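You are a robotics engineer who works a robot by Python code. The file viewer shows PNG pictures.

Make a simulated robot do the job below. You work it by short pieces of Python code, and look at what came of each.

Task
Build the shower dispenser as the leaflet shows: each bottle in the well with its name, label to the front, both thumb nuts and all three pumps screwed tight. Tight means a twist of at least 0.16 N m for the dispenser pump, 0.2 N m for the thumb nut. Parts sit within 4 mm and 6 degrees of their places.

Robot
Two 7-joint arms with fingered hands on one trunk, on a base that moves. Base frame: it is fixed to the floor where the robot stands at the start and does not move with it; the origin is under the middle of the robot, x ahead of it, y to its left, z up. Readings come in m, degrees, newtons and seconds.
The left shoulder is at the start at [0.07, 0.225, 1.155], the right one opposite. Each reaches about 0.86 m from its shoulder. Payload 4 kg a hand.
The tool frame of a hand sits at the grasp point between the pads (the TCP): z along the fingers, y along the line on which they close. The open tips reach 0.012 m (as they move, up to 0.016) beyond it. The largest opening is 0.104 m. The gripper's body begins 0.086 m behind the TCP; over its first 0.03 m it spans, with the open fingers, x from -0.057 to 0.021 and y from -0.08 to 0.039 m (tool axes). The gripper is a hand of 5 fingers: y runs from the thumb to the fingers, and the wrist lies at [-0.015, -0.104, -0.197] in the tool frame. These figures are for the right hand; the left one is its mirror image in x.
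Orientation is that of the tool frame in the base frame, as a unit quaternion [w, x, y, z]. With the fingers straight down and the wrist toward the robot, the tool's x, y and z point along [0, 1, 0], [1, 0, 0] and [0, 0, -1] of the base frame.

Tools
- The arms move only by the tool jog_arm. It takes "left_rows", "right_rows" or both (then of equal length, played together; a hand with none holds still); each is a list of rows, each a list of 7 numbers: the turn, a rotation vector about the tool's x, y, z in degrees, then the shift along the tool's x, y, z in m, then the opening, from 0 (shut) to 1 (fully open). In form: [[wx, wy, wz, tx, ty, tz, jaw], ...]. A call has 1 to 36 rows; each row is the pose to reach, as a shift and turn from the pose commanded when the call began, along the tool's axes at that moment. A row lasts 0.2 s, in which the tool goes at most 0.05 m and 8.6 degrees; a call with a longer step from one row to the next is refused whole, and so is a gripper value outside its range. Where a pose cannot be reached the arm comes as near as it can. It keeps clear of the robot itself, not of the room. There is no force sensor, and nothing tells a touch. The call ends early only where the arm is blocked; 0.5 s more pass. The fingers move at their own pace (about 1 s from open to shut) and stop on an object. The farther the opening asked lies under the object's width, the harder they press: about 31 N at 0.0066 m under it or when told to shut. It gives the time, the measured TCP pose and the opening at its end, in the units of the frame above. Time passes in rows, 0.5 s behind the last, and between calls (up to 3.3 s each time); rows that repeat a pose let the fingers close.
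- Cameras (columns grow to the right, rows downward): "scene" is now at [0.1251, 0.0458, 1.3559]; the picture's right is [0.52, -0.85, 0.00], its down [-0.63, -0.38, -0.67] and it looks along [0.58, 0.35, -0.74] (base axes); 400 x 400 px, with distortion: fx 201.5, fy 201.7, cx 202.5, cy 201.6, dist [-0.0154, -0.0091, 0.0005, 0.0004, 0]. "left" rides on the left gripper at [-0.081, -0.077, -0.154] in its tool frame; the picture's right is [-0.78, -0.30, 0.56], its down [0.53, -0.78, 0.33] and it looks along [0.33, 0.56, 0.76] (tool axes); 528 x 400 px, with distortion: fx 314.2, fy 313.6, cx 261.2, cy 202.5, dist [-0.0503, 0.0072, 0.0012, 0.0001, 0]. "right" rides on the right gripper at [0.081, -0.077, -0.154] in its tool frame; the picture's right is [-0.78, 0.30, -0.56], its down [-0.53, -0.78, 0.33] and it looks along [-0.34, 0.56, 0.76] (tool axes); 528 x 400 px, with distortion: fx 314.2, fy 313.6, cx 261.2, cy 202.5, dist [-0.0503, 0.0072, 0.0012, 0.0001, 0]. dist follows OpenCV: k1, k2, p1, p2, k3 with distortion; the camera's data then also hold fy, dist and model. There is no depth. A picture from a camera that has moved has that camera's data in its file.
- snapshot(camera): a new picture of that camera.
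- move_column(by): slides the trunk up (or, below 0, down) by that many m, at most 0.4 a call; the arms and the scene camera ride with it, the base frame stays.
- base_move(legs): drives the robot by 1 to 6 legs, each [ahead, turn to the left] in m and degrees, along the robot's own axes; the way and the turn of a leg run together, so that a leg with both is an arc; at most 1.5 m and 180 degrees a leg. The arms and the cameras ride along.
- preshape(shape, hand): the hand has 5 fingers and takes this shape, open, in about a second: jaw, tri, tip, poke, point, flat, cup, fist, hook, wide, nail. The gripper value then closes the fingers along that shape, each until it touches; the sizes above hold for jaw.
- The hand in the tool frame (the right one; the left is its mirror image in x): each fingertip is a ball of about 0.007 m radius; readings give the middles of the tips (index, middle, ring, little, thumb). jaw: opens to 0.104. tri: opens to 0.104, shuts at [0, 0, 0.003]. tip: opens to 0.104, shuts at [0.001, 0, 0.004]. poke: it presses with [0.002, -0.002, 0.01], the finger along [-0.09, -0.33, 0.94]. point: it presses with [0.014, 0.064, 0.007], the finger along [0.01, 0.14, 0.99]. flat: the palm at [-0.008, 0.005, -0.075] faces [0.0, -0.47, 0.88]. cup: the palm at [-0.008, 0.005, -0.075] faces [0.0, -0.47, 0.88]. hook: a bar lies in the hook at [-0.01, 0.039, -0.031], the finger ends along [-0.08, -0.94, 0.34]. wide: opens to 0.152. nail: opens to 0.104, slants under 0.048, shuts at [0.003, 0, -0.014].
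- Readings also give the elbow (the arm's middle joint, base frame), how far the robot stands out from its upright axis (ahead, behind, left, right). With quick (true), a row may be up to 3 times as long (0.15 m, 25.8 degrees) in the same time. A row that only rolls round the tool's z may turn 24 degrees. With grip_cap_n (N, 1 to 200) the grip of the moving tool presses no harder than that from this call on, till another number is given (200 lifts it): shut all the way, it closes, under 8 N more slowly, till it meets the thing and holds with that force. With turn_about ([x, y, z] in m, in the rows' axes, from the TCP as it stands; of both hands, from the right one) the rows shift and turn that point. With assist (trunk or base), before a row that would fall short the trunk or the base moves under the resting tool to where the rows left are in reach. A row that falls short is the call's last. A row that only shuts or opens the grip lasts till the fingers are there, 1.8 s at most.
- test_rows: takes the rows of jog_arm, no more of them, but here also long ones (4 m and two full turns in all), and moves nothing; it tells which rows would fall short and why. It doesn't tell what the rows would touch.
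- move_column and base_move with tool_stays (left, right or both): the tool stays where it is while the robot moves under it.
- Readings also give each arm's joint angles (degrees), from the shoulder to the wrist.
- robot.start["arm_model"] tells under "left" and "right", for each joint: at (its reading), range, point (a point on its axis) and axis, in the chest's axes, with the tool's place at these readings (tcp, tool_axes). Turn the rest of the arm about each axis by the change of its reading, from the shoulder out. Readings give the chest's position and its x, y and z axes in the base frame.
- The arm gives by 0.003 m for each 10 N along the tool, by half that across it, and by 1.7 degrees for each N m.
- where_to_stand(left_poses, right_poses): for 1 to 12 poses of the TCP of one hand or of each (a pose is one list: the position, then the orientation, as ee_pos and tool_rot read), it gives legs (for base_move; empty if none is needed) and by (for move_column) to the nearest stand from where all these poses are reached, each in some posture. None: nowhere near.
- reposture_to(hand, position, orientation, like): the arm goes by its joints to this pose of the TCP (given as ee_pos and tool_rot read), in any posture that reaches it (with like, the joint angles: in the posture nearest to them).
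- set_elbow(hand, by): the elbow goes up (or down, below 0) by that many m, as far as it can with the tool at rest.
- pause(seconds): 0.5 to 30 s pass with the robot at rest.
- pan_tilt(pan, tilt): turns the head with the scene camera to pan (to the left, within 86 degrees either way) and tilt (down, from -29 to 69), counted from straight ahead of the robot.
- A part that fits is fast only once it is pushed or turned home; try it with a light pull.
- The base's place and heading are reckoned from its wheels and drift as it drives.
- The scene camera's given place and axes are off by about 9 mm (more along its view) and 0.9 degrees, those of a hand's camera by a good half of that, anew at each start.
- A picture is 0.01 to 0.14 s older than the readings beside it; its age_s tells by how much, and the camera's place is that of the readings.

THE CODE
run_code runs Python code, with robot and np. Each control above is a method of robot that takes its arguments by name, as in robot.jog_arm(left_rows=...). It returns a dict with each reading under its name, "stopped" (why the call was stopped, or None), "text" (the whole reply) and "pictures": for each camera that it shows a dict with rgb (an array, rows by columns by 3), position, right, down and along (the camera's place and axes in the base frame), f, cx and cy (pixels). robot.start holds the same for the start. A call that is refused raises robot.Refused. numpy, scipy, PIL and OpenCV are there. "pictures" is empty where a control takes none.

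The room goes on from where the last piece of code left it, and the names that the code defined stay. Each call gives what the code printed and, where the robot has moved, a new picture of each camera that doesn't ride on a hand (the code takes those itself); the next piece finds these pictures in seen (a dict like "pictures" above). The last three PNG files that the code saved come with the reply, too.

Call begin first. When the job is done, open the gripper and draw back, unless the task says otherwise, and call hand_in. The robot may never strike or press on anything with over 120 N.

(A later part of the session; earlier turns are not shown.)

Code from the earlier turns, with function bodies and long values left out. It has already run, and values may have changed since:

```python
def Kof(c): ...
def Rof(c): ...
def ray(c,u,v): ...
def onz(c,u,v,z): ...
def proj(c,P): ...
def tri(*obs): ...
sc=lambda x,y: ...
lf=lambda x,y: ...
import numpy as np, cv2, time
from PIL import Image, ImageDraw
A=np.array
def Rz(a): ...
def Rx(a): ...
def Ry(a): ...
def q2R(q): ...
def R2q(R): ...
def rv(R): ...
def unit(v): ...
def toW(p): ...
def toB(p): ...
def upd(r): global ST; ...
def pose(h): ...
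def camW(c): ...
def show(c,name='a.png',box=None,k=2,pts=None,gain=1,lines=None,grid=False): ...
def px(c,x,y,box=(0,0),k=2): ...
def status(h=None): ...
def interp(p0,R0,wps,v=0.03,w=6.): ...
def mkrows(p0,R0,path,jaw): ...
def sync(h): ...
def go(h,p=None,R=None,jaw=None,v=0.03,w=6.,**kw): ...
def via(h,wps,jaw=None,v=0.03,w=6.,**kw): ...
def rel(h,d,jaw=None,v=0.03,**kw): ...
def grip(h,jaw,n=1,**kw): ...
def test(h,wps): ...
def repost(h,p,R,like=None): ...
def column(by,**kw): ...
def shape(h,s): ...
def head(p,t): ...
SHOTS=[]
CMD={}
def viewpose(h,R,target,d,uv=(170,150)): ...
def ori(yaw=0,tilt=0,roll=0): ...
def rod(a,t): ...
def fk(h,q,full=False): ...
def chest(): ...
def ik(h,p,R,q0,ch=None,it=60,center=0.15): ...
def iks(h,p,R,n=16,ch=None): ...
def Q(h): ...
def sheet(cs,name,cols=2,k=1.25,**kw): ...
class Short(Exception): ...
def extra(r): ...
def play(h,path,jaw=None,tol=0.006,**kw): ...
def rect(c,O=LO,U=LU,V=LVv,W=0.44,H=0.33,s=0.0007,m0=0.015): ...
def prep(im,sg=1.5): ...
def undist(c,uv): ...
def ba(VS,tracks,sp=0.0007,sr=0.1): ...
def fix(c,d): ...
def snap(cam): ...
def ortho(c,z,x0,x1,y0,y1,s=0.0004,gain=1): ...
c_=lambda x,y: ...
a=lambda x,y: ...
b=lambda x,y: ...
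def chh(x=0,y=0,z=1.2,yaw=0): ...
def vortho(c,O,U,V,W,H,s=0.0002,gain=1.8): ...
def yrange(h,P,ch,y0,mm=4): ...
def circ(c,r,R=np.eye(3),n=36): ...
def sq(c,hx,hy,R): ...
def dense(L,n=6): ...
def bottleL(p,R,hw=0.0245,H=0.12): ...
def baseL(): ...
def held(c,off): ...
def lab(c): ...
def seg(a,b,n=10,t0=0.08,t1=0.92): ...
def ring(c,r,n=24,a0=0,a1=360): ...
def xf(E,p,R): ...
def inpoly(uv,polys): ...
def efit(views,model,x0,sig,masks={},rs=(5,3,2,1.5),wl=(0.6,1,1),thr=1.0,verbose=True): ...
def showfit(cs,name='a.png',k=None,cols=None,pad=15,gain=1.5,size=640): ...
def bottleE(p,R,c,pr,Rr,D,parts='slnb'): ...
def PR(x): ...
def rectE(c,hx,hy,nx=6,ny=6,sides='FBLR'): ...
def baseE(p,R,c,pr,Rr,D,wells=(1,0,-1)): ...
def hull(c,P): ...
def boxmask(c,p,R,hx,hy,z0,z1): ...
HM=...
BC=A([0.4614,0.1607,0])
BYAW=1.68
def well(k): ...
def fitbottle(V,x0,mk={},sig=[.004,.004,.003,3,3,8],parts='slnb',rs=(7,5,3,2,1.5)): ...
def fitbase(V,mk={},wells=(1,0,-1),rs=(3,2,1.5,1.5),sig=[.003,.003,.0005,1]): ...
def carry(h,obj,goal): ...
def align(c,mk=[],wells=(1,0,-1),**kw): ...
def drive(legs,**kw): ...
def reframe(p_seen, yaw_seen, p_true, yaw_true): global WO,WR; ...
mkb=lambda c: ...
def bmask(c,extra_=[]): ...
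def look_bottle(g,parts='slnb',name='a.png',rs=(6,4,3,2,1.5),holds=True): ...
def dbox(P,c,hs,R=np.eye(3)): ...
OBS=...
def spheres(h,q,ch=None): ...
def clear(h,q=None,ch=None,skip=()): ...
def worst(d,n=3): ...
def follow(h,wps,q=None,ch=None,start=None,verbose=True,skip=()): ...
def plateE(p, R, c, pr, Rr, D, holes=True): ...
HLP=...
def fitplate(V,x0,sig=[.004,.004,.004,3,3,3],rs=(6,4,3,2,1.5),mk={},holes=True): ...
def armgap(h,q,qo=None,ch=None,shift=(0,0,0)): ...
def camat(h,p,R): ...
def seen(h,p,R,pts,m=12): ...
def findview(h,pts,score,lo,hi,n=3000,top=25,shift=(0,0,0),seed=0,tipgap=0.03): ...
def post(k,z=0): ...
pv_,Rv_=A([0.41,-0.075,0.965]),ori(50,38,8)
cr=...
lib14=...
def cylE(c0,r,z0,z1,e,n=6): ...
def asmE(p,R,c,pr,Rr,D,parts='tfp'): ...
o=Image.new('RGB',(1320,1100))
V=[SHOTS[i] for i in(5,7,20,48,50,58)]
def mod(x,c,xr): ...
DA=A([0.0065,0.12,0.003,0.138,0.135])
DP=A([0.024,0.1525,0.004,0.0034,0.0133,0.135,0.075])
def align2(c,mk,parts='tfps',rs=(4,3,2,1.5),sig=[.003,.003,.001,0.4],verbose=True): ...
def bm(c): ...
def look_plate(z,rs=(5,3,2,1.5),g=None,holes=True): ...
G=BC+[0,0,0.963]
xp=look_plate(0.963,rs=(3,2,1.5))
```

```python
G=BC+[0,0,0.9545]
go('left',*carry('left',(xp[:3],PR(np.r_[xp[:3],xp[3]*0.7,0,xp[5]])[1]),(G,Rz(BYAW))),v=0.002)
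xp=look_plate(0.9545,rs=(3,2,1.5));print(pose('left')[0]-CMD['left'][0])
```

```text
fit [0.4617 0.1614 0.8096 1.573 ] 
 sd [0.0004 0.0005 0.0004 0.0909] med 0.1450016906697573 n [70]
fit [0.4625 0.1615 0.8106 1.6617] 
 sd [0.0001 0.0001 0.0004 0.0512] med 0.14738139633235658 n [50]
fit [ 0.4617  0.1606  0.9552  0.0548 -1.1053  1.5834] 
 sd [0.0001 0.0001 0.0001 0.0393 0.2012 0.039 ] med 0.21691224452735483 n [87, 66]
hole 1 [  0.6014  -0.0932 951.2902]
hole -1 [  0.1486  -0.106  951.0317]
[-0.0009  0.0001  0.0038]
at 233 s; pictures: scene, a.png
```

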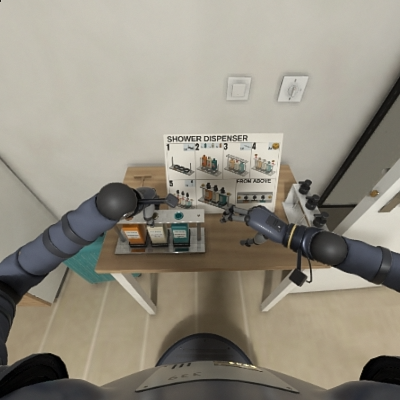

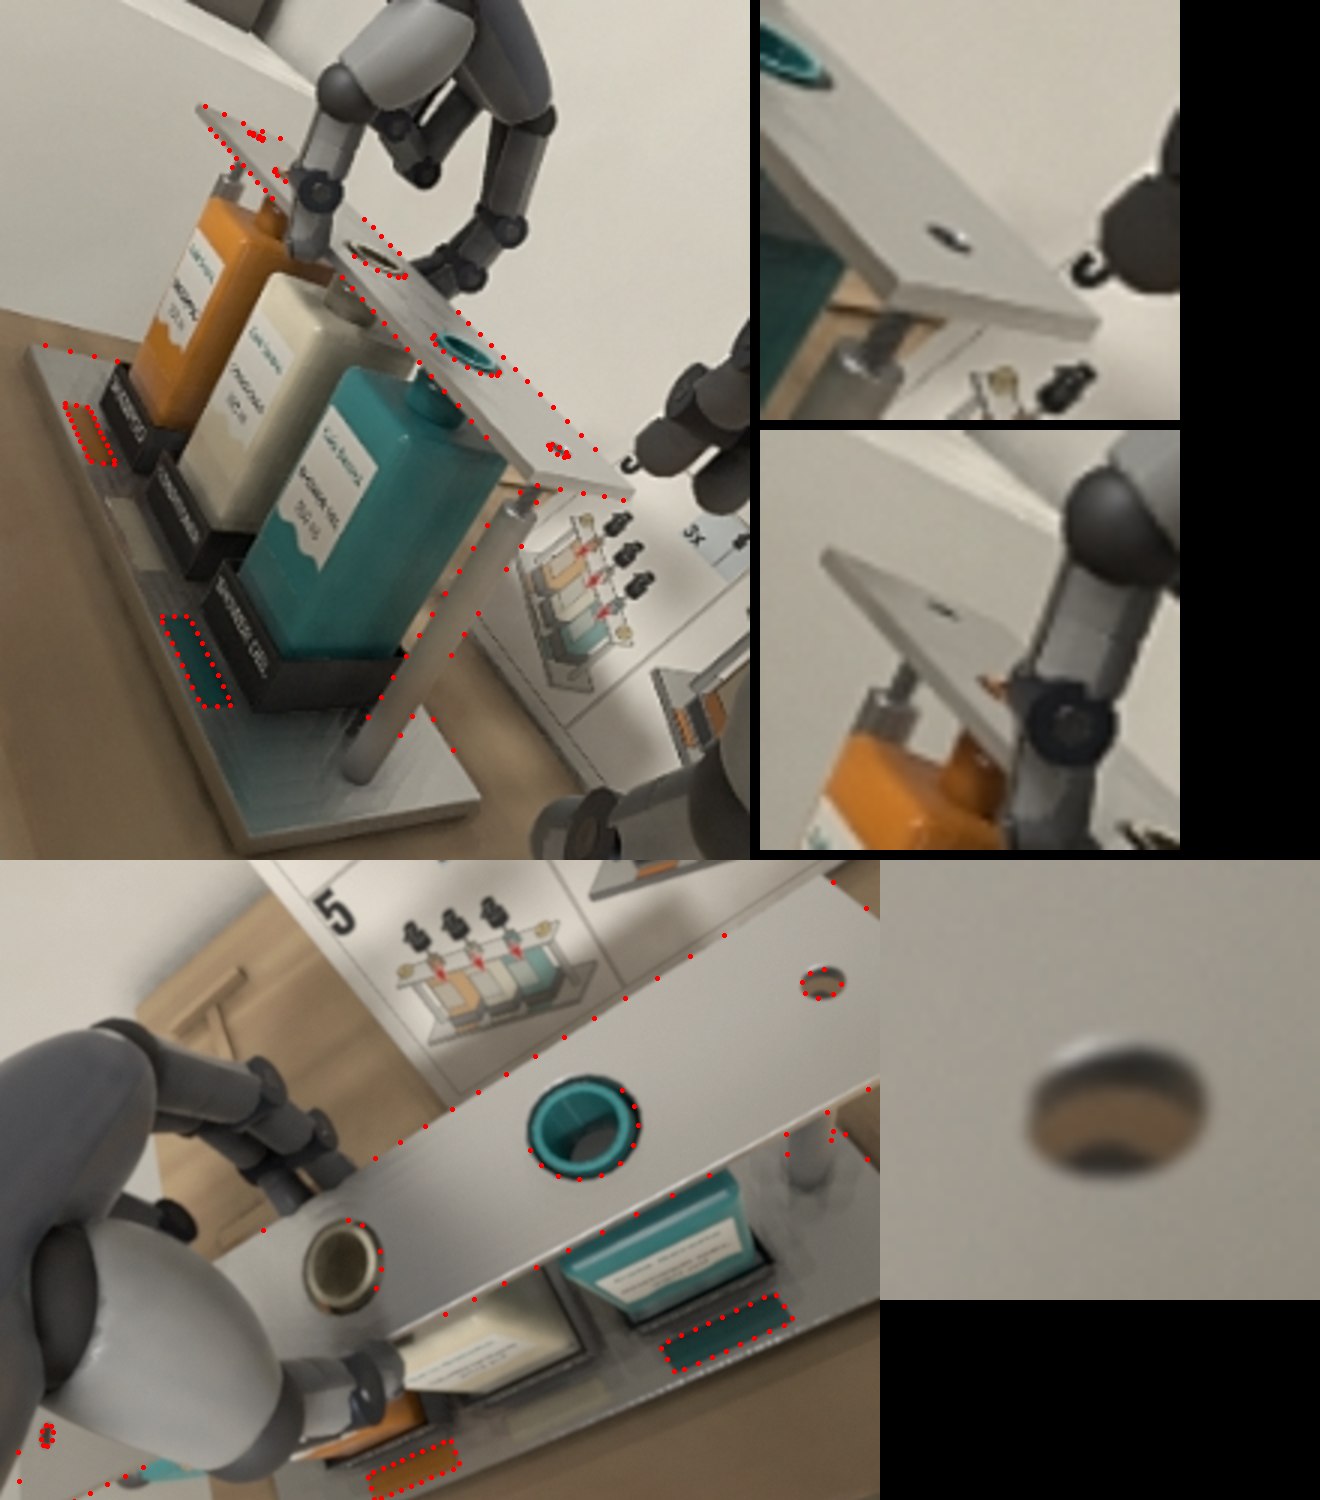

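```python
rel('left',[-0.0002,0,-0.010],v=0.0015)
xp=look_plate(0.9452,rs=(4,3,2,1.5),holes=False);print(pose('left')[0]-CMD['left'][0])
```

```text
fit [0.4617 0.1616 0.8096 1.6324] 
 sd [0.0004 0.0005 0.0004 0.0981] med 0.13148134003928447 n [68]
fit [0.4625 0.162  0.8111 1.6782] 
 sd [0.0001 0.0001 0.0004 0.0513] med 0.11438352817263596 n [47]
fit [ 0.4623  0.1601  0.9437 -0.0241 -0.8845  1.8337] 
 sd [0.0001 0.0002 0.0001 0.0625 0.2451 0.0543] med 0.24037737622032485 n [48, 37]
hole 1 [  0.5792  -0.6131 939.6498]
hole -1 [  1.3023  -0.5909 939.7636]
[ 0.0002 -0.0003  0.0016]
at 235 s; pictures: scene, a.png
```

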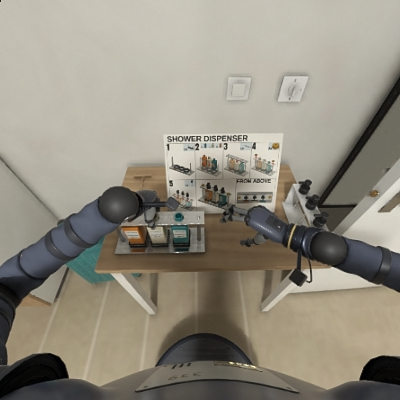

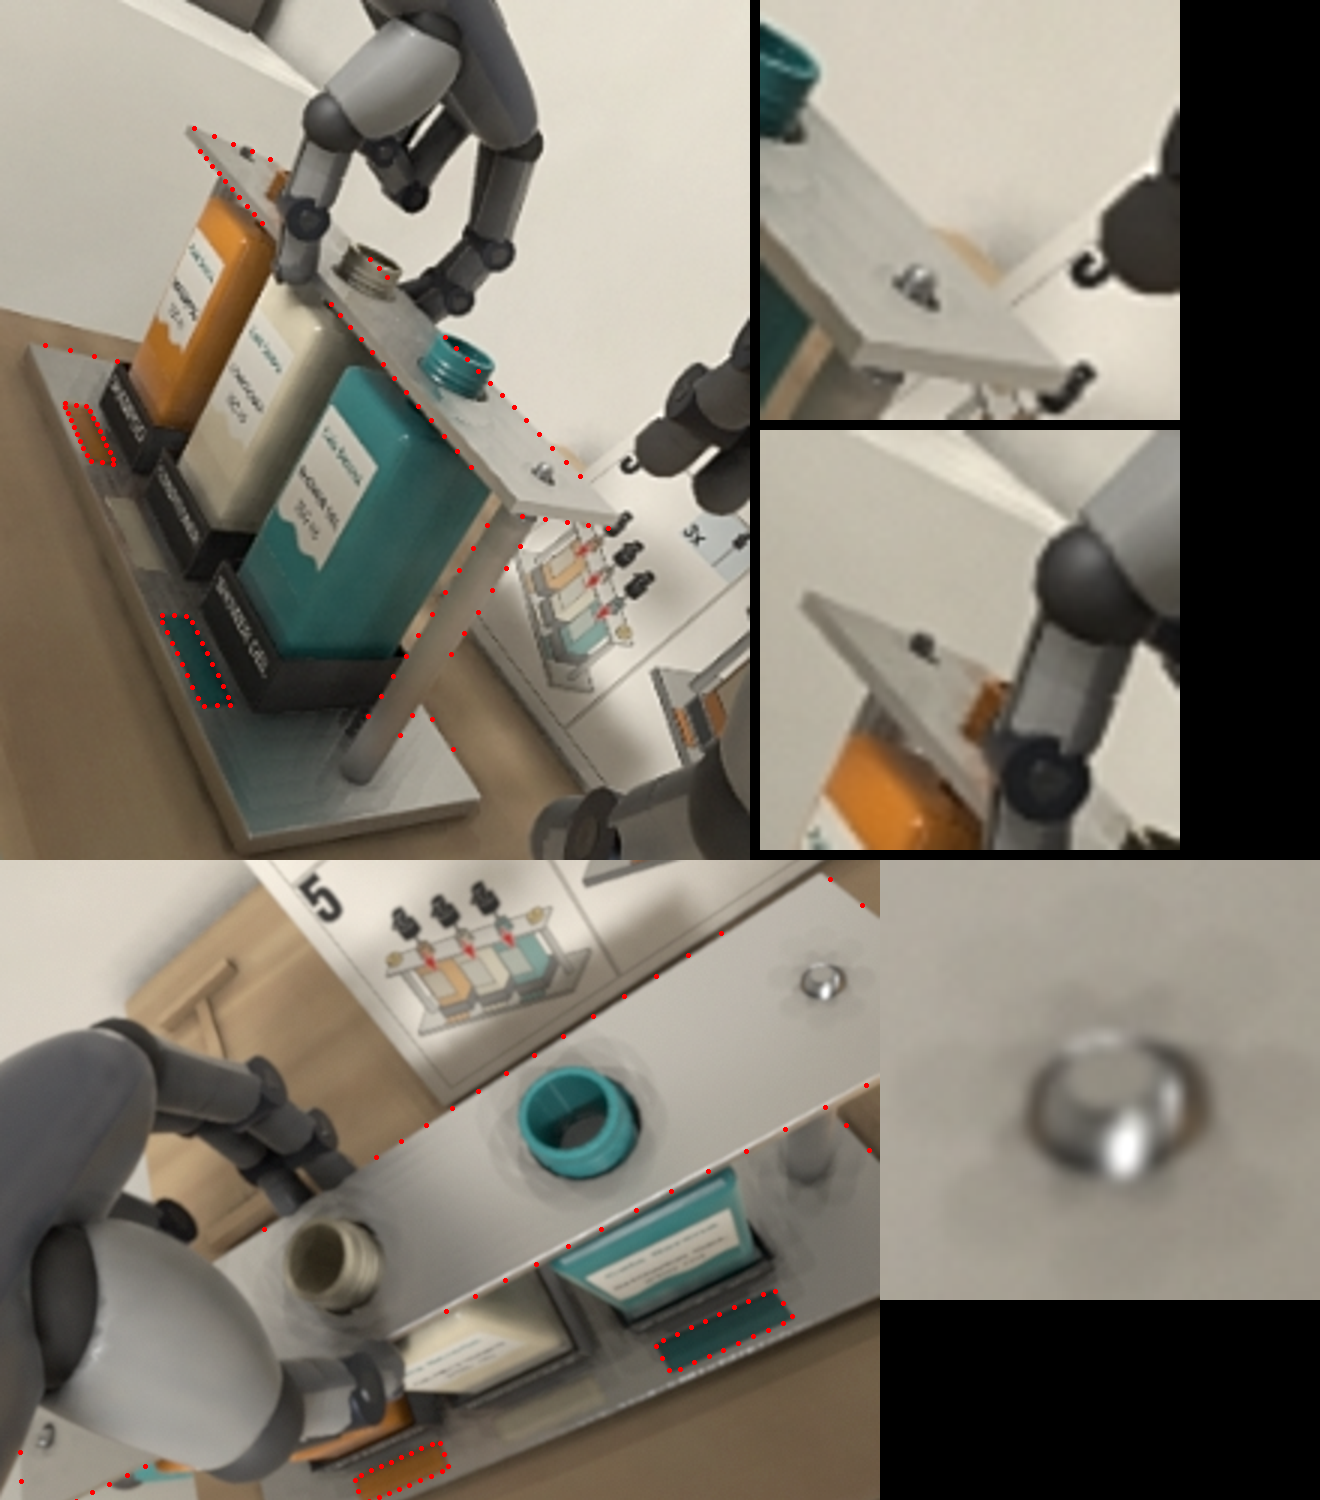

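```python
rel('left',[-0.0003,0.0002,-0.0082],v=0.002);print(pose('left')[0]-CMD['left'][0])
grip('left',0.65);rel('left',[0,0,0.06],v=0.015)
xp=look_plate(0.9348,rs=(4,3,2,1.5),holes=False)
```

```text
[-0.0006  0.      0.0037]
fit [0.4617 0.1618 0.8096 1.6466] 
 sd [0.0004 0.0005 0.0004 0.086 ] med 0.17285254404857964 n [70]
fit [0.4618 0.1612 0.8114 1.7099] 
 sd [0.0001 0.0002 0.0005 0.0615] med 0.15906199069730392 n [47]
fit [ 0.4609  0.1602  0.9354 -0.0381 -0.776   1.8437] 
 sd [0.0001 0.0002 0.0001 0.0598 0.2206 0.0693] med 0.12762706317877576 n [66, 42]
hole 1 [ -0.8325  -0.4871 931.288 ]
hole -1 [ -0.0628  -0.4633 931.4678]
at 239 s; pictures: scene, a.png
```

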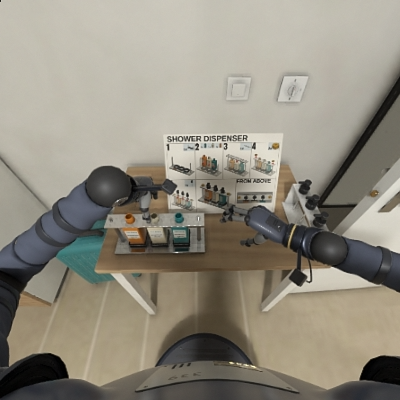

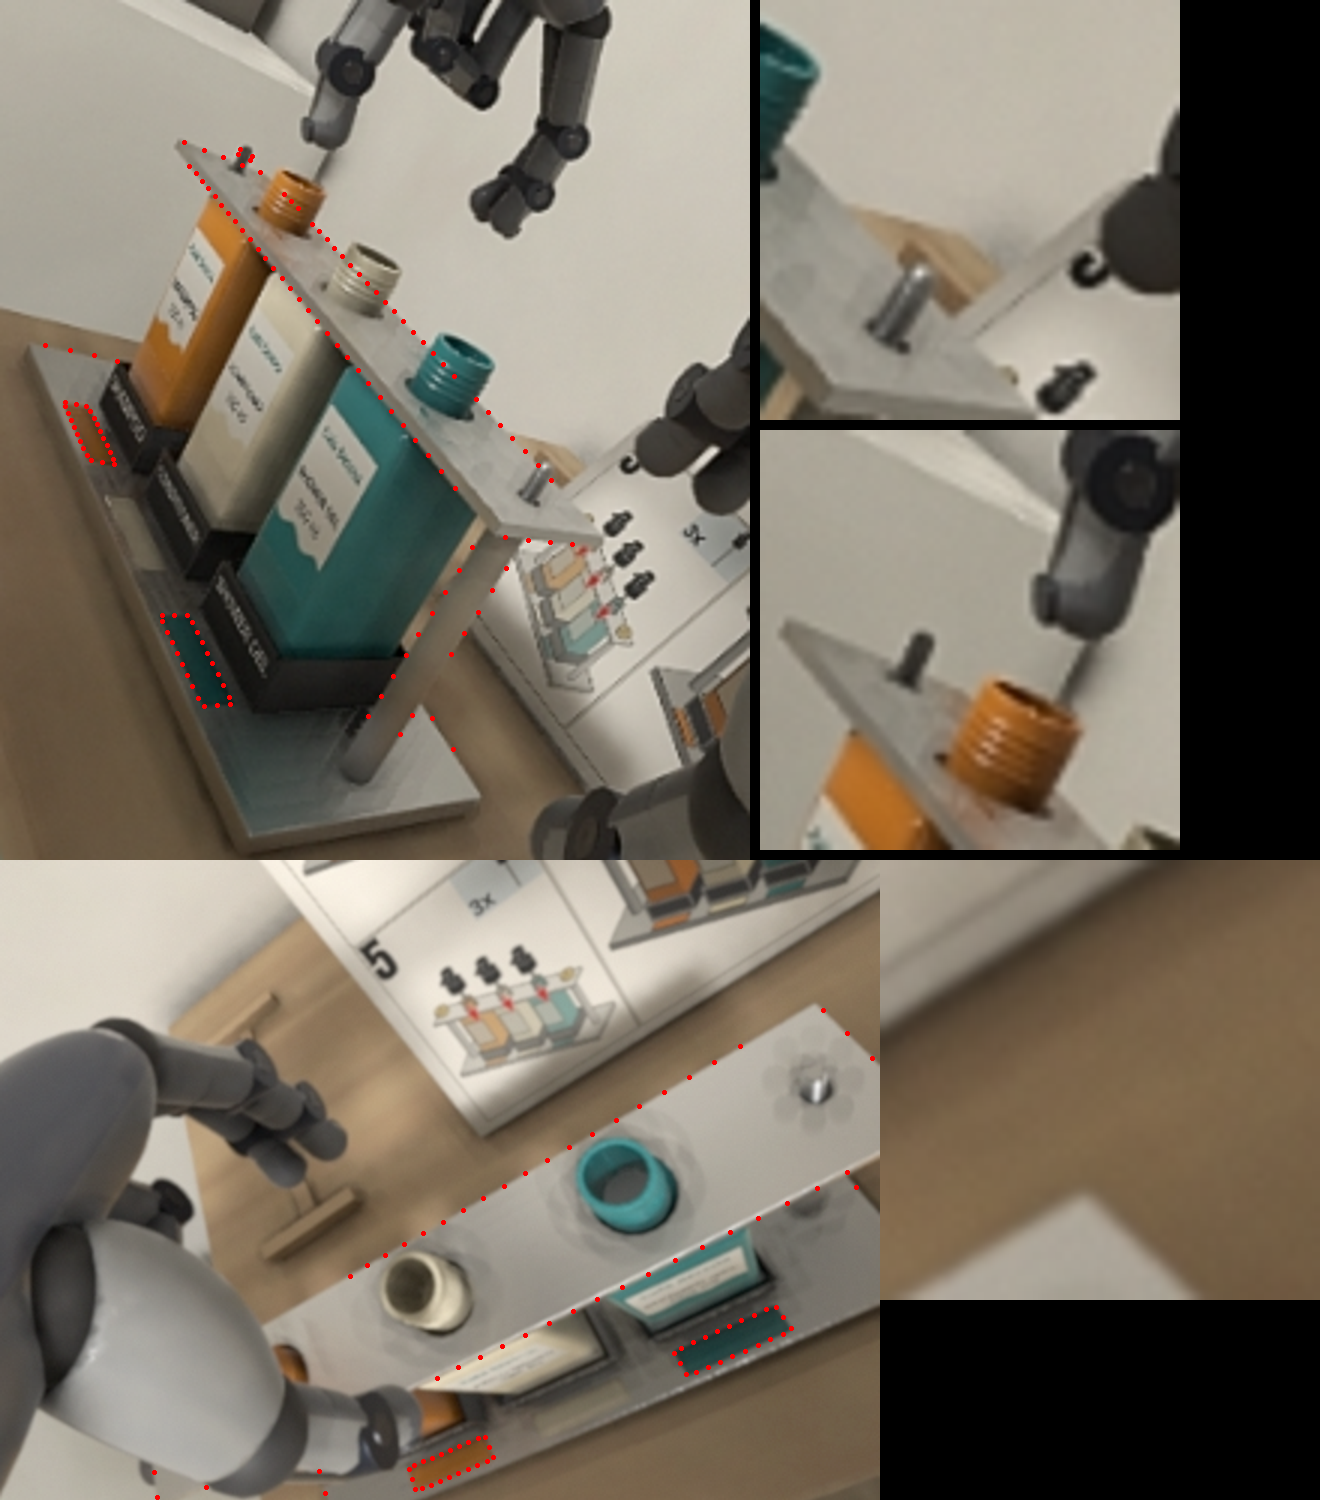

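```python
via('left',[(BC+[0,0,1.05],ori(0)),([0.46,0.32,1.10],ori(-60))])
via('right',[([0.41,-0.11,0.99],Rv_),([0.43,-0.14,1.06],ori(30,15,5)),([0.44,-0.14,1.12],ori(20,0,0))]);status()
k=1.25
print('dot',tri(px(SHOTS[3],1040,138,k=2.5),px(SHOTS[4],603,128,k=k),px(SHOTS[15],167,60,k=k),px(SHOTS[16],110,36,k=k)))
print('sw corner',tri(px(SHOTS[3],966,122,k=2.5),px(SHOTS[4],562,103,k=k),px(SHOTS[15],163,101,k=k),px(SHOTS[16],110,80,k=k)))
print('sw2',tri(px(SHOTS[2],632,111),px(SHOTS[11],1163-660,187,k=k),px(SHOTS[0],907,310,k=3)))
def nutE(p,R,c,pr,Rr,D,parts='tbsh'):
    # origin: middle of the bottom face
    r,H,rh=D;e=Rr.T@(c['position']-pr);a0=np.degrees(np.arctan2(e[1],e[0]));E=[]
    if 't' in parts:E.append(ring([0,0,H],r,14,a0+100,a0+272))
    if 'T' in parts:E.append(ring([0,0,H],r,14,a0-80,a0+92))
    if 'b' in parts:E.append(ring([0,0,0],r,14,a0-80,a0+92))
    if 's' in parts:E.append(cylE([0,0,0],r,0,H,e,4))
    if 'h' in parts:E.append(ring([0,0,H],rh,10))
    return xf(np.vstack(E),p,R)
for V,x0,nm in (([SHOTS[i] for i in(12,13,19,46,48,50,58)],[0.8354,0.132],'a.png'),([SHOTS[i] for i in(2,11)],[0.847,-0.301],'b.png')):
    def mod(x,c,xr): return nutE(A(x[:3]),np.eye(3),c,A(xr[:3]),np.eye(3),x[3:])
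    x=efit(V,mod,x0+[0.8005,0.013,0.012,0.003],[.005,.005,.0005,.003,.004,.001],rs=(4,3,2,1.5));showfit(V,nm,cols=4,size=330,pad=8)
```

```text
left p [0.4583 0.32   1.103 ] z [ 0.001 -0.003 -1.   ] y [ 0.503 -0.864  0.003] w 0.0696 q [43.0, 63.8, -18.3, 105.7, 96.7, -88.7, -28.4] elb [0.17  0.52  1.144]
right p [ 0.4371 -0.1413  1.1218] z [ 0.003 -0.001 -1.   ] y [0.94  0.34  0.002] w 0.0738 q [81.1, 51.8, -63.0, 130.4, -112.1, 87.6, -125.8] elb [ 0.265 -0.47   1.219]
t 244.5 chest [-0.0187  0.0002  1.2415]
dot (array([ 0.8868, -0.1137,  1.1348]), [0.0007, 0.001, 0.0007, 0.0003])
sw corner (array([ 0.8993, -0.0733,  1.1098]), [0.0015, 0.0042, 0.0013, 0.0016])
sw2 (array([ 0.9208, -0.3704,  1.0958]), [0.0085, 0.0114, 0.0034])
fit [0.8398 0.1309 0.8018 0.0119 0.0111 0.0029] 
 sd [0.0003 0.0001 0.0003 0.0001 0.0002 0.0002] med 0.22400190196472347 n [46, 46, 46, 46, 46, 46, 46]
fit [ 0.8563 -0.3025  0.8008  0.0129  0.0031  0.0028] 
 sd [0.0006 0.0002 0.0005 0.0002 0.0009 0.0003] med 0.21998546901545646 n [46, 46]
at 244 s; pictures: scene, a.png, b.png
```

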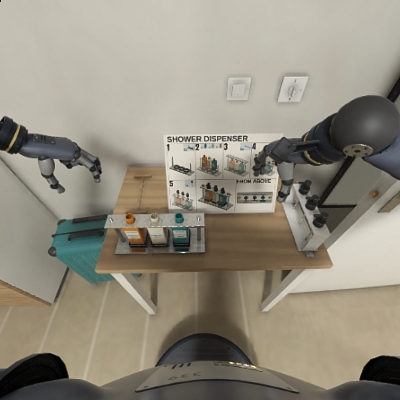

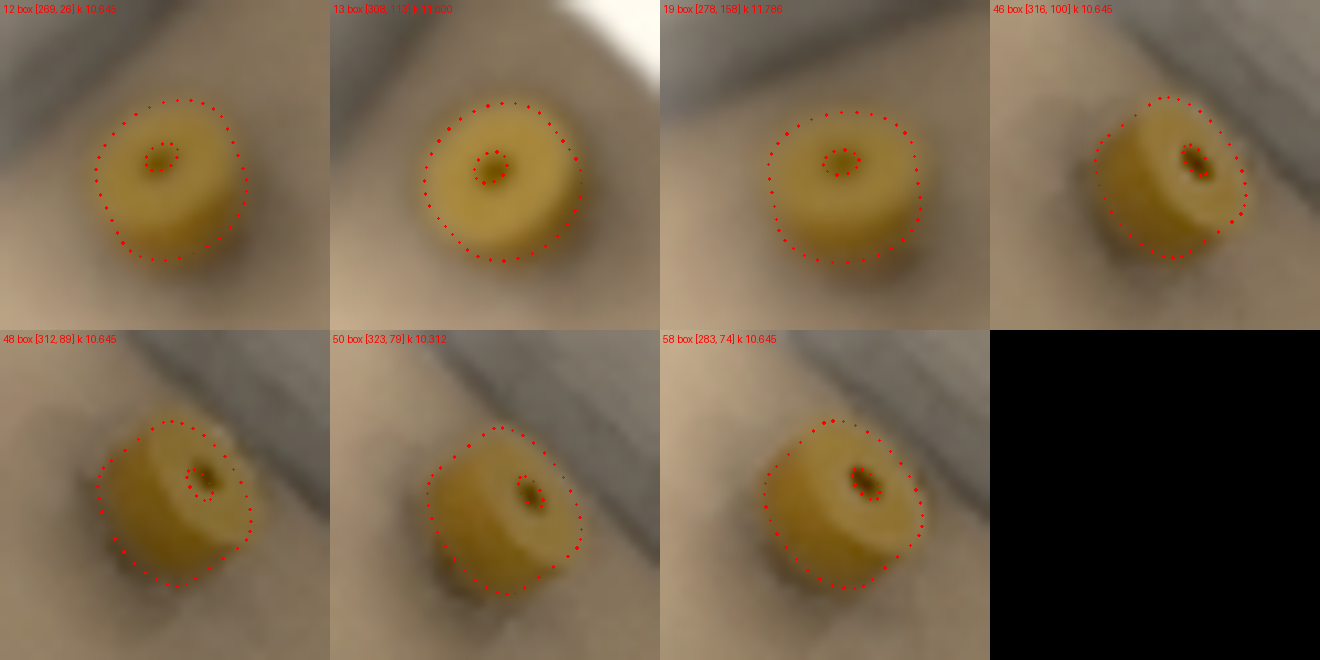

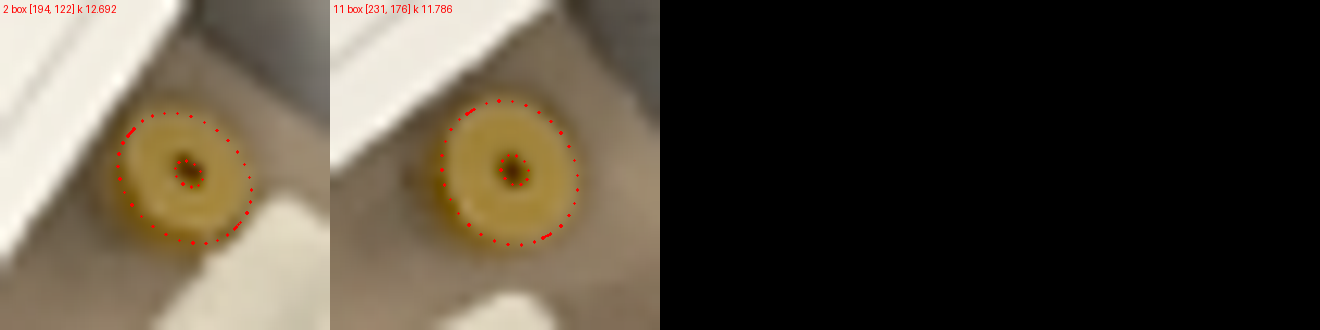

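```python
OBS['wall']=([1.0,-0.1,1],[0.101,2,1],Rz(1.7))
def leanori(yaw,lean): return Ry(-lean)@ori(yaw)
NR=A([0.850,-0.301,0.8125]);NL=A([0.839,0.131,0.8125])
for yaw,lean in((85,20),(70,22)):
  for dx,z in((0.22,1.24),(0.26,1.3),(0.3,1.38)):
    print(yaw,lean,dx,z)
    for q,m,el in iks('right',NR,leanori(yaw,lean),10,chh(dx,0,z))[:4]:
        print('   ',q.round().astype(int),round(m),el.round(2),worst(clear('right',q,chh(dx,0,z)),4))
```

```text
85 20 0.22 1.24
    [ 46  41 -49  57 -81  58  80] 55 [ 0.49 -0.43  1.07] [('palm-wall', 0.014), ('fore-pumps', 0.022), ('upper-door', 0.024), ('cam-pumps', 0.028)]
    [  38   32  -24   57   79  -70 -100] 45 [ 0.48 -0.39  1.03] [('fore-pumps', -0.0), ('upper-pumps', 0.0), ('palm-wall', 0.014), ('cam-pumps', 0.028)]
    [  44   -1   45   57   12  -96 -125] 19 [ 0.53 -0.23  1.01] [('fore-pumps', -0.007), ('palm-wall', 0.014), ('fore-leaf', 0.018), ('cam-pumps', 0.028)]
    [  70   -9  102   57  -42  -88 -153] 14 [ 0.6  -0.19  1.12] [('fore-leaf', 0.003), ('palm-wall', 0.014), ('cam-pumps', 0.028), ('palm-table', 0.046)]
85 20 0.26 1.3
    [ 37  41 -47  59 -81  53  76] 57 [ 0.5  -0.43  1.1 ] [('palm-wall', 0.014), ('upper-door', 0.021), ('cam-pumps', 0.028), ('fore-pumps', 0.032)]
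    [  30   34  -27   59   84  -62 -104] 53 [ 0.49 -0.4   1.07] [('palm-wall', 0.014), ('fore-pumps', 0.019), ('cam-pumps', 0.028), ('upper-pumps', 0.043)]
    [  29   31  -20   59 -102   66   75] 49 [ 0.48 -0.39  1.06] [('fore-pumps', 0.012), ('palm-wall', 0.014), ('cam-pumps', 0.028), ('upper-pumps', 0.031)]
    [  32    3   34   59   28  -90 -123] 25 [ 0.52 -0.26  1.03] [('fore-pumps', 0.0), ('palm-wall', 0.014), ('cam-pumps', 0.028), ('upper-pumps', 0.029)]
85 20 0.3 1.38
    [ 29  36 -43  52 -79  50  64] 50 [ 0.51 -0.41  1.15] [('palm-wall', 0.014), ('cam-pumps', 0.028), ('upper-door', 0.04), ('palm-table', 0.046)]
    [  25   32  -28   52   88  -56 -115] 50 [ 0.51 -0.39  1.13] [('palm-wall', 0.014), ('cam-pumps', 0.028), ('fore-pumps', 0.038), ('palm-table', 0.046)]
    [  22   26  -15   52 -103   62   64] 49 [ 0.5  -0.37  1.11] [('palm-wall', 0.014), ('cam-pumps', 0.028), ('fore-pumps', 0.031), ('palm-table', 0.046)]
    [  25    6   30   52   36  -80 -129] 29 [ 0.52 -0.27  1.09] [('palm-wall', 0.014), ('fore-pumps', 0.027), ('cam-pumps', 0.028), ('fore-leaf', 0.042)]
70 22 0.22 1.24
    [ 39  44 -46  66 -82  45  93] 64 [ 0.46 -0.44  1.06] [('fore-pumps', 0.007), ('palm-wall', 0.009), ('cam-pumps', 0.011), ('upper-door', 0.02)]
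    [ 31  35 -23  66  81 -57 -87] 58 [ 0.45 -0.41  1.01] [('fore-pumps', -0.012), ('upper-pumps', -0.01), ('palm-wall', 0.009), ('cam-pumps', 0.011)]
    [  29   31  -15   66 -106   62   92] 53 [ 0.45 -0.39  1.  ] [('upper-pumps', -0.027), ('fore-pumps', -0.019), ('palm-wall', 0.009), ('cam-pumps', 0.011)]
    [  39   -4   46   66   19  -90 -115] 19 [ 0.51 -0.22  0.99] [('fore-pumps', -0.026), ('palm-wall', 0.009), ('cam-pumps', 0.011), ('fore-leaf', 0.019)]
70 22 0.26 1.3
    [ 30  44 -43  66 -80  41  87] 64 [ 0.47 -0.44  1.09] [('palm-wall', 0.009), ('cam-pumps', 0.011), ('fore-pumps', 0.015), ('upper-door', 0.017)]
    [ 22  34 -21  66  82 -52 -93] 57 [ 0.45 -0.4   1.05] [('fore-pumps', -0.002), ('palm-wall', 0.009), ('cam-pumps', 0.011), ('upper-pumps', 0.025)]
    [  20   28  -10   66 -107   59   85] 51 [ 0.45 -0.38  1.03] [('fore-pumps', -0.011), ('upper-pumps', 0.005), ('palm-wall', 0.009), ('cam-pumps', 0.011)]
    [  27    0   37   66   33  -83 -114] 23 [ 0.49 -0.24  1.01] [('fore-pumps', -0.016), ('palm-wall', 0.009), ('cam-pumps', 0.011), ('fore-leaf', 0.032)]
70 22 0.3 1.38
    [ 22  38 -38  58 -76  39  71] 56 [ 0.48 -0.42  1.14] [('palm-wall', 0.009), ('cam-pumps', 0.011), ('fore-pumps', 0.022), ('upper-door', 0.035)]
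    [  17   31  -21   58   89  -46 -107] 54 [ 0.47 -0.39  1.11] [('palm-wall', 0.009), ('cam-pumps', 0.011), ('fore-pumps', 0.015), ('palm-table', 0.041)]
    [  15   23   -4   58 -106   55   71] 46 [ 0.47 -0.35  1.09] [('fore-pumps', 0.007), ('palm-wall', 0.009), ('cam-pumps', 0.011), ('palm-table', 0.041)]
    [  20    3   34   58   41  -74 -122] 26 [ 0.5  -0.25  1.08] [('fore-pumps', 0.005), ('palm-wall', 0.009), ('cam-pumps', 0.011), ('palm-table', 0.041)]
at 244 s; pictures: none, as the robot has not moved
```

```python
OBS['pumps']=([0.538,-0.353,0.88],[0.09,0.03,0.087],Rz(1.2));OBS['rack']=([0.545,-0.353,0.86],[0.12,0.04,0.058],Rz(1.2))
RN=leanori(90,20)
path=[([0.82,-0.35,1.03],RN),([0.84,-0.34,0.89],RN),(NR+[0,0,0.05],RN),(NR,RN)]
for ch in (chh(0.2,0,1.36,25),chh(0.17,0,1.30,25)):
    st=(A([0.66,-0.31,1.10]),RN)
    print(ch[0])
    for q,m,el in iks('right',*st,10,ch)[:3]:
        print(q.round(),round(m),el.round(2),worst(clear('right',q,ch)));follow('right',path,q,ch,st)
c=snap('scene');print([onz(c,*u,0) for u in((148,317),(156,316),(263,314))]);show(c,'a.png',(110,270,300,350),6)
```

```text
[0.2  0.   1.36]
[-38.  39.  62. 121.  94. -91. -80.] 23 [ 0.32 -0.44  1.16] [('fore-door', 0.04), ('wrist-door', 0.074), ('cam-door', 0.093)]
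   [-14  58  30  81  95 -79 -97] err 0.0 m 27 el [ 0.46 -0.44  1.2 ] [('palm-switch', 0.008), ('fore-door', 0.015), ('upper-door', 0.019)]
   [   1   50   12   58   91  -70 -115] err 0.0 m 39 el [ 0.49 -0.39  1.15] [('palm-switch', 0.014), ('fore-door', 0.023), ('wrist-switch', 0.023)]
   [   6   46    8   56   87  -67 -114] err 0.0 m 46 el [ 0.5  -0.37  1.13] [('palm-wall', 0.017), ('fore-switch', 0.029), ('wrist-switch', 0.037)]
   [  13   42    6   43   86  -65 -125] err 0.0 m 41 el [ 0.52 -0.34  1.12] [('palm-wall', 0.017), ('cam-rack', 0.026), ('wrist-wall', 0.043)]
[-39.  40.  62. 121. -85.  89. 100.] 23 [ 0.32 -0.44  1.17] [('fore-door', 0.039), ('wrist-door', 0.074), ('cam-door', 0.093)]
   [-18  61  29  81 -81  75  82] err 0.0 m 28 el [ 0.46 -0.45  1.21] [('palm-switch', 0.008), ('fore-door', 0.008), ('upper-door', 0.012)]
   [  0  55   3  58 -79  65  65] err 0.0 m 44 el [ 0.49 -0.41  1.17] [('fore-door', 0.013), ('upper-door', 0.013), ('palm-switch', 0.014)]
   [  6  52  -4  56 -81  61  65] err 0.0 m 52 el [ 0.5  -0.39  1.16] [('palm-wall', 0.017), ('fore-switch', 0.029), ('wrist-switch', 0.037)]
   [ 13  47  -8  43 -80  60  55] err 0.0 m 41 el [ 0.52 -0.36  1.14] [('palm-wall', 0.017), ('cam-rack', 0.026), ('wrist-wall', 0.043)]
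[  90.  126. -104.  121.  119.  -53.  -92.] 21 [ 0.32 -0.5   1.35] [('fore-door', 0.014), ('wrist-door', 0.074), ('cam-door', 0.093)]
   [  91   95 -116   81  141  -49 -114] err 0.0 m 23 el [ 0.49 -0.48  1.35] [('upper-door', -0.026), ('fore-door', -0.02), ('palm-switch', 0.008)]
   [  34   75  -74   58  158  -45 -135] err 0.0 m 2 el [ 0.55 -0.43  1.28] [('upper-door', -0.018), ('fore-door', -0.006), ('palm-switch', 0.014)]
   [  21   67  -50   56  138  -45 -125] err 0.0 m 16 el [ 0.54 -0.42  1.23] [('palm-wall', 0.017), ('upper-door', 0.023), ('fore-switch', 0.029)]
   [  17   54  -33   43  123  -52 -129] err 0.0 m 34 el [ 0.54 -0.38  1.17] [('palm-wall', 0.017), ('cam-rack', 0.026), ('wrist-wall', 0.043)]
[0.17 0.   1.3 ]
[ 93. 122. -94. 117. 120. -62. -84.] 25 [ 0.31 -0.5   1.29] [('fore-door', 0.014), ('wrist-door', 0.074), ('cam-door', 0.093)]
   [  90   94 -104   77  134  -58 -106] err 0.0 m 30 el [ 0.47 -0.48  1.3 ] [('fore-door', -0.016), ('upper-door', -0.011), ('palm-switch', 0.008)]
   [  49   78  -83   60  153  -49 -127] err 0.0 m 11 el [ 0.52 -0.44  1.25] [('upper-door', -0.013), ('fore-door', -0.004), ('palm-switch', 0.014)]
   [  35   72  -63   59  140  -47 -120] err 0.0 m 17 el [ 0.53 -0.42  1.21] [('palm-wall', 0.017), ('upper-door', 0.021), ('fore-switch', 0.029)]
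   [  25   62  -45   48  129  -52 -123] err 0.0 m 29 el [ 0.53 -0.4   1.15] [('palm-wall', 0.017), ('cam-rack', 0.026), ('upper-door', 0.039)]
[-37.  51.  66. 117. -80.  91. 107.] 24 [ 0.34 -0.46  1.14] [('fore-door', 0.028), ('wrist-door', 0.074), ('cam-door', 0.093)]
   [-16  73  24  77 -71  73  84] err 0.0 m 27 el [ 0.46 -0.47  1.21] [('fore-door', -0.001), ('upper-door', 0.003), ('palm-switch', 0.008)]
   [  6  64  -7  60 -71  64  69] err 0.0 m 46 el [ 0.49 -0.43  1.16] [('upper-door', 0.002), ('fore-door', 0.003), ('palm-switch', 0.014)]
   [ 12  60 -13  59 -74  61  71] err 0.0 m 52 el [ 0.5  -0.41  1.14] [('palm-wall', 0.017), ('fore-switch', 0.029), ('upper-door', 0.033)]
   [ 17  54 -17  48 -74  60  63] err 0.0 m 46 el [ 0.51 -0.38  1.12] [('palm-wall', 0.017), ('cam-rack', 0.026), ('wrist-wall', 0.043)]
[-35.  50.  65. 117.  99. -93. -73.] 22 [ 0.34 -0.46  1.13] [('fore-door', 0.029), ('wrist-door', 0.074), ('cam-door', 0.093)]
   [-11  69  25  77 103 -78 -94] err 0.0 m 25 el [ 0.46 -0.46  1.19] [('fore-door', 0.004), ('palm-switch', 0.008), ('upper-door', 0.008)]
   [   6   57    6   60   96  -71 -109] err 0.0 m 40 el [ 0.48 -0.41  1.13] [('fore-door', 0.012), ('upper-door', 0.012), ('palm-switch', 0.014)]
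   [  11   52    1   59   92  -68 -108] err 0.0 m 45 el [ 0.49 -0.39  1.11] [('palm-wall', 0.017), ('fore-switch', 0.029), ('wrist-switch', 0.037)]
   [  15   48    0   48   90  -67 -116] err 0.0 m 46 el [ 0.5  -0.36  1.09] [('palm-wall', 0.017), ('cam-rack', 0.026), ('fore-pumps', 0.036)]
[array([0.3542, 0.3589, 0.    ]), array([0.3607, 0.3086, 0.    ]), array([ 0.3783, -0.3777,  0.    ])]
at 244 s; pictures: a.png
```

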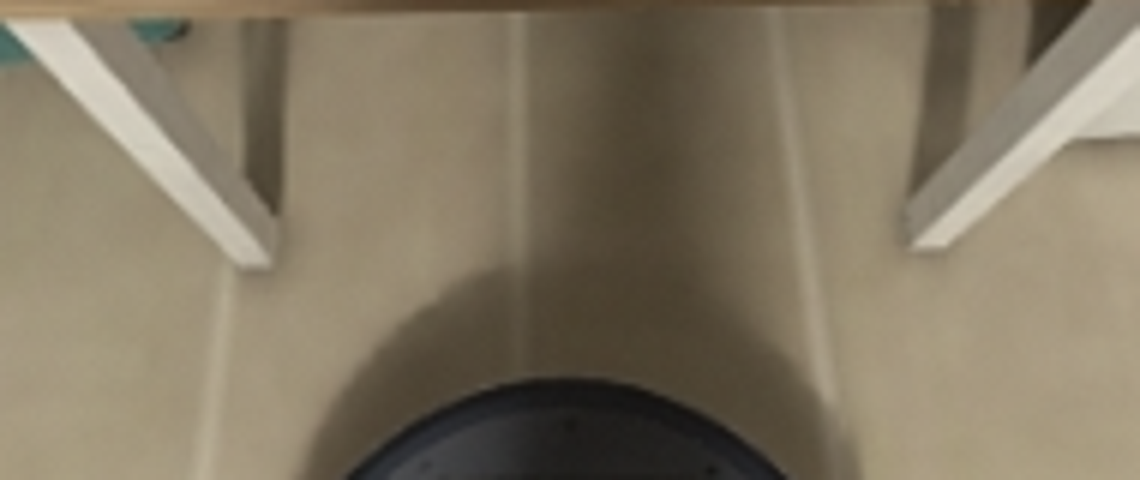

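```python
path=[([0.72,-0.345,1.03],RN),([0.79,-0.345,0.93],RN),([0.83,-0.325,0.875],RN),(NR+[0,0,0.04],RN),(NR,RN)]
for ch in (chh(0.15,0,1.30,45),chh(0.18,0,1.34,45),chh(0.16,0,1.30,55)):
    st=(A([0.62,-0.20,1.12]),RN)
    print(ch[0])
    for q,m,el in iks('right',*st,10,ch)[:3]:
        print(q.round(),round(m),el.round(2),worst(clear('right',q,ch)));follow('right',path,q,ch,st)
```

```text
[0.15 0.   1.3 ]
[-45.  29.  90. 134. 102. -99. -62.] 10 [ 0.34 -0.38  1.11] [('upper-pumps', 0.113), ('fore-pumps', 0.125), ('fore-door', 0.128)]
   [-44  36  83  94  93 -98 -96] err 0.0 m 16 el [ 0.38 -0.38  1.11] [('palm-leaf', 0.03), ('fore-door', 0.039), ('cam-door', 0.069)]
   [ -33   42   67   73   87  -88 -109] err 0.0 m 20 el [ 0.44 -0.36  1.1 ] [('palm-leaf', 0.017), ('fore-door', 0.045), ('cam-pumps', 0.068)]
   [ -23   46   56   59   85  -81 -116] err 0.0 m 30 el [ 0.48 -0.34  1.09] [('palm-wall', 0.037), ('fore-switch', 0.044), ('cam-pumps', 0.05)]
   [ -17   47   49   54   84  -78 -117] err 0.0 m 37 el [ 0.5  -0.32  1.09] [('palm-wall', 0.017), ('fore-switch', 0.035), ('wrist-switch', 0.043)]
   [ -12   47   45   45   84  -75 -124] err 0.0 m 40 el [ 0.51 -0.31  1.09] [('palm-wall', 0.017), ('cam-rack', 0.026), ('fore-pumps', 0.034)]
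[-47.  29.  90. 134. -78.  97. 118.] 10 [ 0.34 -0.38  1.11] [('upper-pumps', 0.12), ('fore-door', 0.126), ('fore-pumps', 0.132)]
   [-46  36  83  94 -85  96  84] err 0.0 m 17 el [ 0.38 -0.39  1.12] [('palm-leaf', 0.03), ('fore-door', 0.037), ('cam-door', 0.069)]
   [-36  43  66  73 -90  85  71] err 0.0 m 22 el [ 0.44 -0.37  1.11] [('palm-leaf', 0.017), ('fore-door', 0.042), ('cam-pumps', 0.068)]
   [-27  48  53  59 -89  78  65] err 0.0 m 33 el [ 0.48 -0.35  1.11] [('palm-wall', 0.037), ('fore-switch', 0.044), ('cam-pumps', 0.05)]
   [-20  49  45  54 -89  74  63] err 0.0 m 41 el [ 0.5  -0.33  1.1 ] [('palm-wall', 0.017), ('fore-switch', 0.035), ('wrist-switch', 0.043)]
   [-15  49  39  45 -88  72  56] err 0.0 m 43 el [ 0.51 -0.32  1.1 ] [('palm-wall', 0.017), ('cam-rack', 0.026), ('fore-pumps', 0.04)]
[0.18 0.   1.34]
[-46.  19.  87. 138.  98. -97. -69.] 6 [ 0.32 -0.35  1.13] [('palm-leaf', 0.138), ('fore-door', 0.141), ('upper-pumps', 0.146)]
   [ -44   29   81   97   92  -96 -100] err 0.0 m 13 el [ 0.38 -0.37  1.14] [('palm-leaf', 0.03), ('fore-door', 0.043), ('cam-door', 0.069)]
   [ -33   36   67   75   85  -86 -113] err 0.0 m 22 el [ 0.44 -0.35  1.12] [('palm-leaf', 0.017), ('fore-door', 0.05), ('cam-pumps', 0.068)]
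   [ -24   40   57   61   83  -80 -119] err 0.0 m 32 el [ 0.49 -0.33  1.11] [('palm-wall', 0.037), ('fore-switch', 0.044), ('cam-pumps', 0.05)]
   [ -18   41   51   56   82  -77 -120] err 0.0 m 38 el [ 0.51 -0.31  1.11] [('palm-wall', 0.017), ('fore-switch', 0.035), ('wrist-switch', 0.043)]
   [ -13   41   48   45   82  -74 -128] err 0.0 m 41 el [ 0.52 -0.3   1.11] [('palm-wall', 0.017), ('cam-rack', 0.026), ('wrist-wall', 0.043)]
[-48.  19.  87. 138. -81.  96. 111.] 6 [ 0.32 -0.36  1.13] [('palm-leaf', 0.138), ('fore-door', 0.14), ('upper-pumps', 0.151)]
   [-46  29  80  97 -87  94  80] err 0.0 m 13 el [ 0.38 -0.37  1.14] [('palm-leaf', 0.03), ('fore-door', 0.041), ('cam-door', 0.069)]
   [-36  37  65  75 -92  84  67] err 0.0 m 22 el [ 0.44 -0.36  1.13] [('palm-leaf', 0.017), ('fore-door', 0.047), ('cam-pumps', 0.068)]
   [-27  42  53  61 -92  77  61] err 0.0 m 34 el [ 0.48 -0.34  1.12] [('palm-wall', 0.037), ('fore-switch', 0.044), ('cam-pumps', 0.05)]
   [-21  43  47  56 -92  73  60] err 0.0 m 42 el [ 0.51 -0.33  1.12] [('palm-wall', 0.017), ('fore-switch', 0.035), ('wrist-switch', 0.043)]
   [-16  44  42  45 -90  70  52] err 0.0 m 43 el [ 0.52 -0.31  1.12] [('palm-wall', 0.017), ('cam-rack', 0.026), ('wrist-wall', 0.043)]
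[0.16 0.   1.3 ]
[ -52.   16.  104.  132.  107. -101.  -69.] 12 [ 0.33 -0.34  1.11] [('upper-pumps', 0.124), ('fore-pumps', 0.136), ('palm-leaf', 0.138)]
   [ -51   26   95   91   95 -101 -102] err 0.0 m 13 el [ 0.39 -0.35  1.12] [('palm-leaf', 0.03), ('fore-door', 0.051), ('cam-door', 0.069)]
   [ -41   34   83   70   86  -92 -114] err 0.0 m 16 el [ 0.45 -0.33  1.1 ] [('palm-leaf', 0.017), ('fore-door', 0.058), ('cam-pumps', 0.068)]
   [ -33   39   75   58   83  -86 -120] err 0.0 m 26 el [ 0.49 -0.31  1.09] [('palm-wall', 0.037), ('fore-switch', 0.044), ('cam-pumps', 0.05)]
   [ -28   41   70   54   82  -83 -121] err 0.0 m 32 el [ 0.51 -0.29  1.09] [('palm-wall', 0.017), ('fore-switch', 0.035), ('wrist-switch', 0.043)]
   [ -24   42   67   44   81  -80 -128] err 0.0 m 35 el [ 0.52 -0.28  1.08] [('palm-wall', 0.017), ('cam-rack', 0.026), ('fore-pumps', 0.035)]
[-53.  15. 103. 132. -73. 100. 111.] 12 [ 0.33 -0.34  1.12] [('upper-pumps', 0.132), ('palm-leaf', 0.138), ('fore-pumps', 0.144)]
   [-52  26  95  91 -84  99  78] err 0.0 m 13 el [ 0.39 -0.35  1.13] [('palm-leaf', 0.03), ('fore-door', 0.049), ('cam-door', 0.069)]
   [-43  34  81  70 -91  90  66] err 0.0 m 16 el [ 0.45 -0.33  1.11] [('palm-leaf', 0.017), ('fore-door', 0.056), ('cam-pumps', 0.068)]
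   [-36  40  72  58 -92  84  60] err 0.0 m 26 el [ 0.49 -0.31  1.1 ] [('palm-wall', 0.037), ('fore-switch', 0.044), ('cam-pumps', 0.05)]
   [-32  42  66  54 -93  80  59] err 0.0 m 34 el [ 0.51 -0.3   1.1 ] [('palm-wall', 0.017), ('fore-switch', 0.035), ('wrist-switch', 0.043)]
   [-28  43  62  44 -92  77  52] err 0.0 m 38 el [ 0.52 -0.29  1.09] [('palm-wall', 0.017), ('cam-rack', 0.026), ('fore-pumps', 0.039)]
at 244 s; pictures: none, as the robot has not moved
```

```python
column(0.09);status()
pr_,Rr_=A([0.38,-0.22,1.18]),ori(50,10)
for q,m,el in iks('right',pr_,Rr_,14): print(q.round(),round(m),el.round(2),worst(clear('right',q,chh(0.22,0,1.33))))
LN=leanori(-92,20);OBS['strut']=([0.72,-0.06,0.89],[0.05,0.19,0.1],Rz(1.7))
for dx in(0.2,0.24):
    ch=chh(dx,0,1.33);st=(CMD['left'][0]+[dx+0.018,0,0],CMD['left'][1])
    follow('left',[([0.76,0.28,1.0],LN),([0.83,0.24,0.88],LN),(NL+[0,0,0.05],LN),(NL,LN)],ch=ch,start=st)
```

```text
left p [0.458  0.32   1.1918] z [ 0.001 -0.003 -1.   ] y [ 0.503 -0.864  0.003] w 0.0696 q [44.0, 64.5, -19.4, 105.6, 97.4, -88.3, -28.4] elb [0.168 0.521 1.236]
right p [ 0.4369 -0.1407  1.2125] z [ 0.003 -0.001 -1.   ] y [0.94  0.34  0.002] w 0.0738 q [81.8, 51.8, -63.4, 130.3, -111.8, 87.5, -125.8] elb [ 0.266 -0.472  1.305]
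t 246.1 chest [-0.0193  0.0018  1.3291]
[ -8. 136.  -8. 136.  18.  11.  88.] 8 [ 0.1  -0.46  1.56] [('fore-door', 0.08), ('upper-door', 0.107), ('wrist-door', 0.134)]
[-10. 100.  12. 136. 101. -37.  -5.] 8 [ 0.08 -0.55  1.39] [('fore-door', 0.05), ('upper-door', 0.121), ('wrist-door', 0.134)]
[ -6. 123.  -4. 136. -48.  15. 150.] 8 [ 0.09 -0.5   1.5 ] [('fore-door', 0.064), ('upper-door', 0.112), ('wrist-door', 0.134)]
[  -9.  142.  -10.  136. -134.  -14. -118.] 5 [ 0.11 -0.43  1.58] [('fore-door', 0.09), ('upper-door', 0.109), ('wrist-door', 0.134)]
[ 144.  -20.  139.  136.  -85.  -80. -147.] 3 [ 0.25 -0.12  1.58] [('fore-door', 0.126), ('wrist-door', 0.134), ('palm-leaf', 0.172)]
   [ 37  51 -36  88  90 -69 -83] err 0.0 m 32 el [0.41 0.47 1.17] [('palm-leaf', 0.068), ('palm-wall', 0.088), ('palm-strut', 0.107)]
   [  43   31  -41   56   86  -63 -100] err 0.0 m 48 el [0.48 0.38 1.13] [('palm-wall', 0.019), ('wrist-wall', 0.043), ('fore-wall', 0.058)]
   [ 44  21 -46  54  78 -56 -92] err 0.0 m 44 el [0.5  0.33 1.11] [('palm-wall', 0.014), ('palm-strut', 0.014), ('wrist-strut', 0.023)]
   [  44   15  -45   41   81  -53 -103] err 0.0 m 38 el [0.5  0.3  1.11] [('palm-wall', 0.014), ('palm-strut', 0.014), ('wrist-strut', 0.023)]
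   [ 30  56 -32  98  91 -66 -80] err 0.0 m 32 el [0.42 0.49 1.17] [('palm-leaf', 0.068), ('palm-wall', 0.088), ('palm-strut', 0.107)]
   [ 36  37 -40  69  84 -61 -94] err 0.0 m 50 el [0.48 0.41 1.12] [('palm-wall', 0.019), ('wrist-wall', 0.043), ('fore-wall', 0.058)]
   [ 38  26 -46  68  75 -55 -84] err 0.0 m 49 el [0.51 0.36 1.1 ] [('palm-wall', 0.014), ('palm-strut', 0.014), ('wrist-strut', 0.023)]
   [ 37  22 -46  58  77 -51 -93] err 0.0 m 45 el [0.51 0.34 1.09] [('palm-wall', 0.014), ('palm-strut', 0.014), ('wrist-strut', 0.023)]
at 246 s; pictures: scene
```

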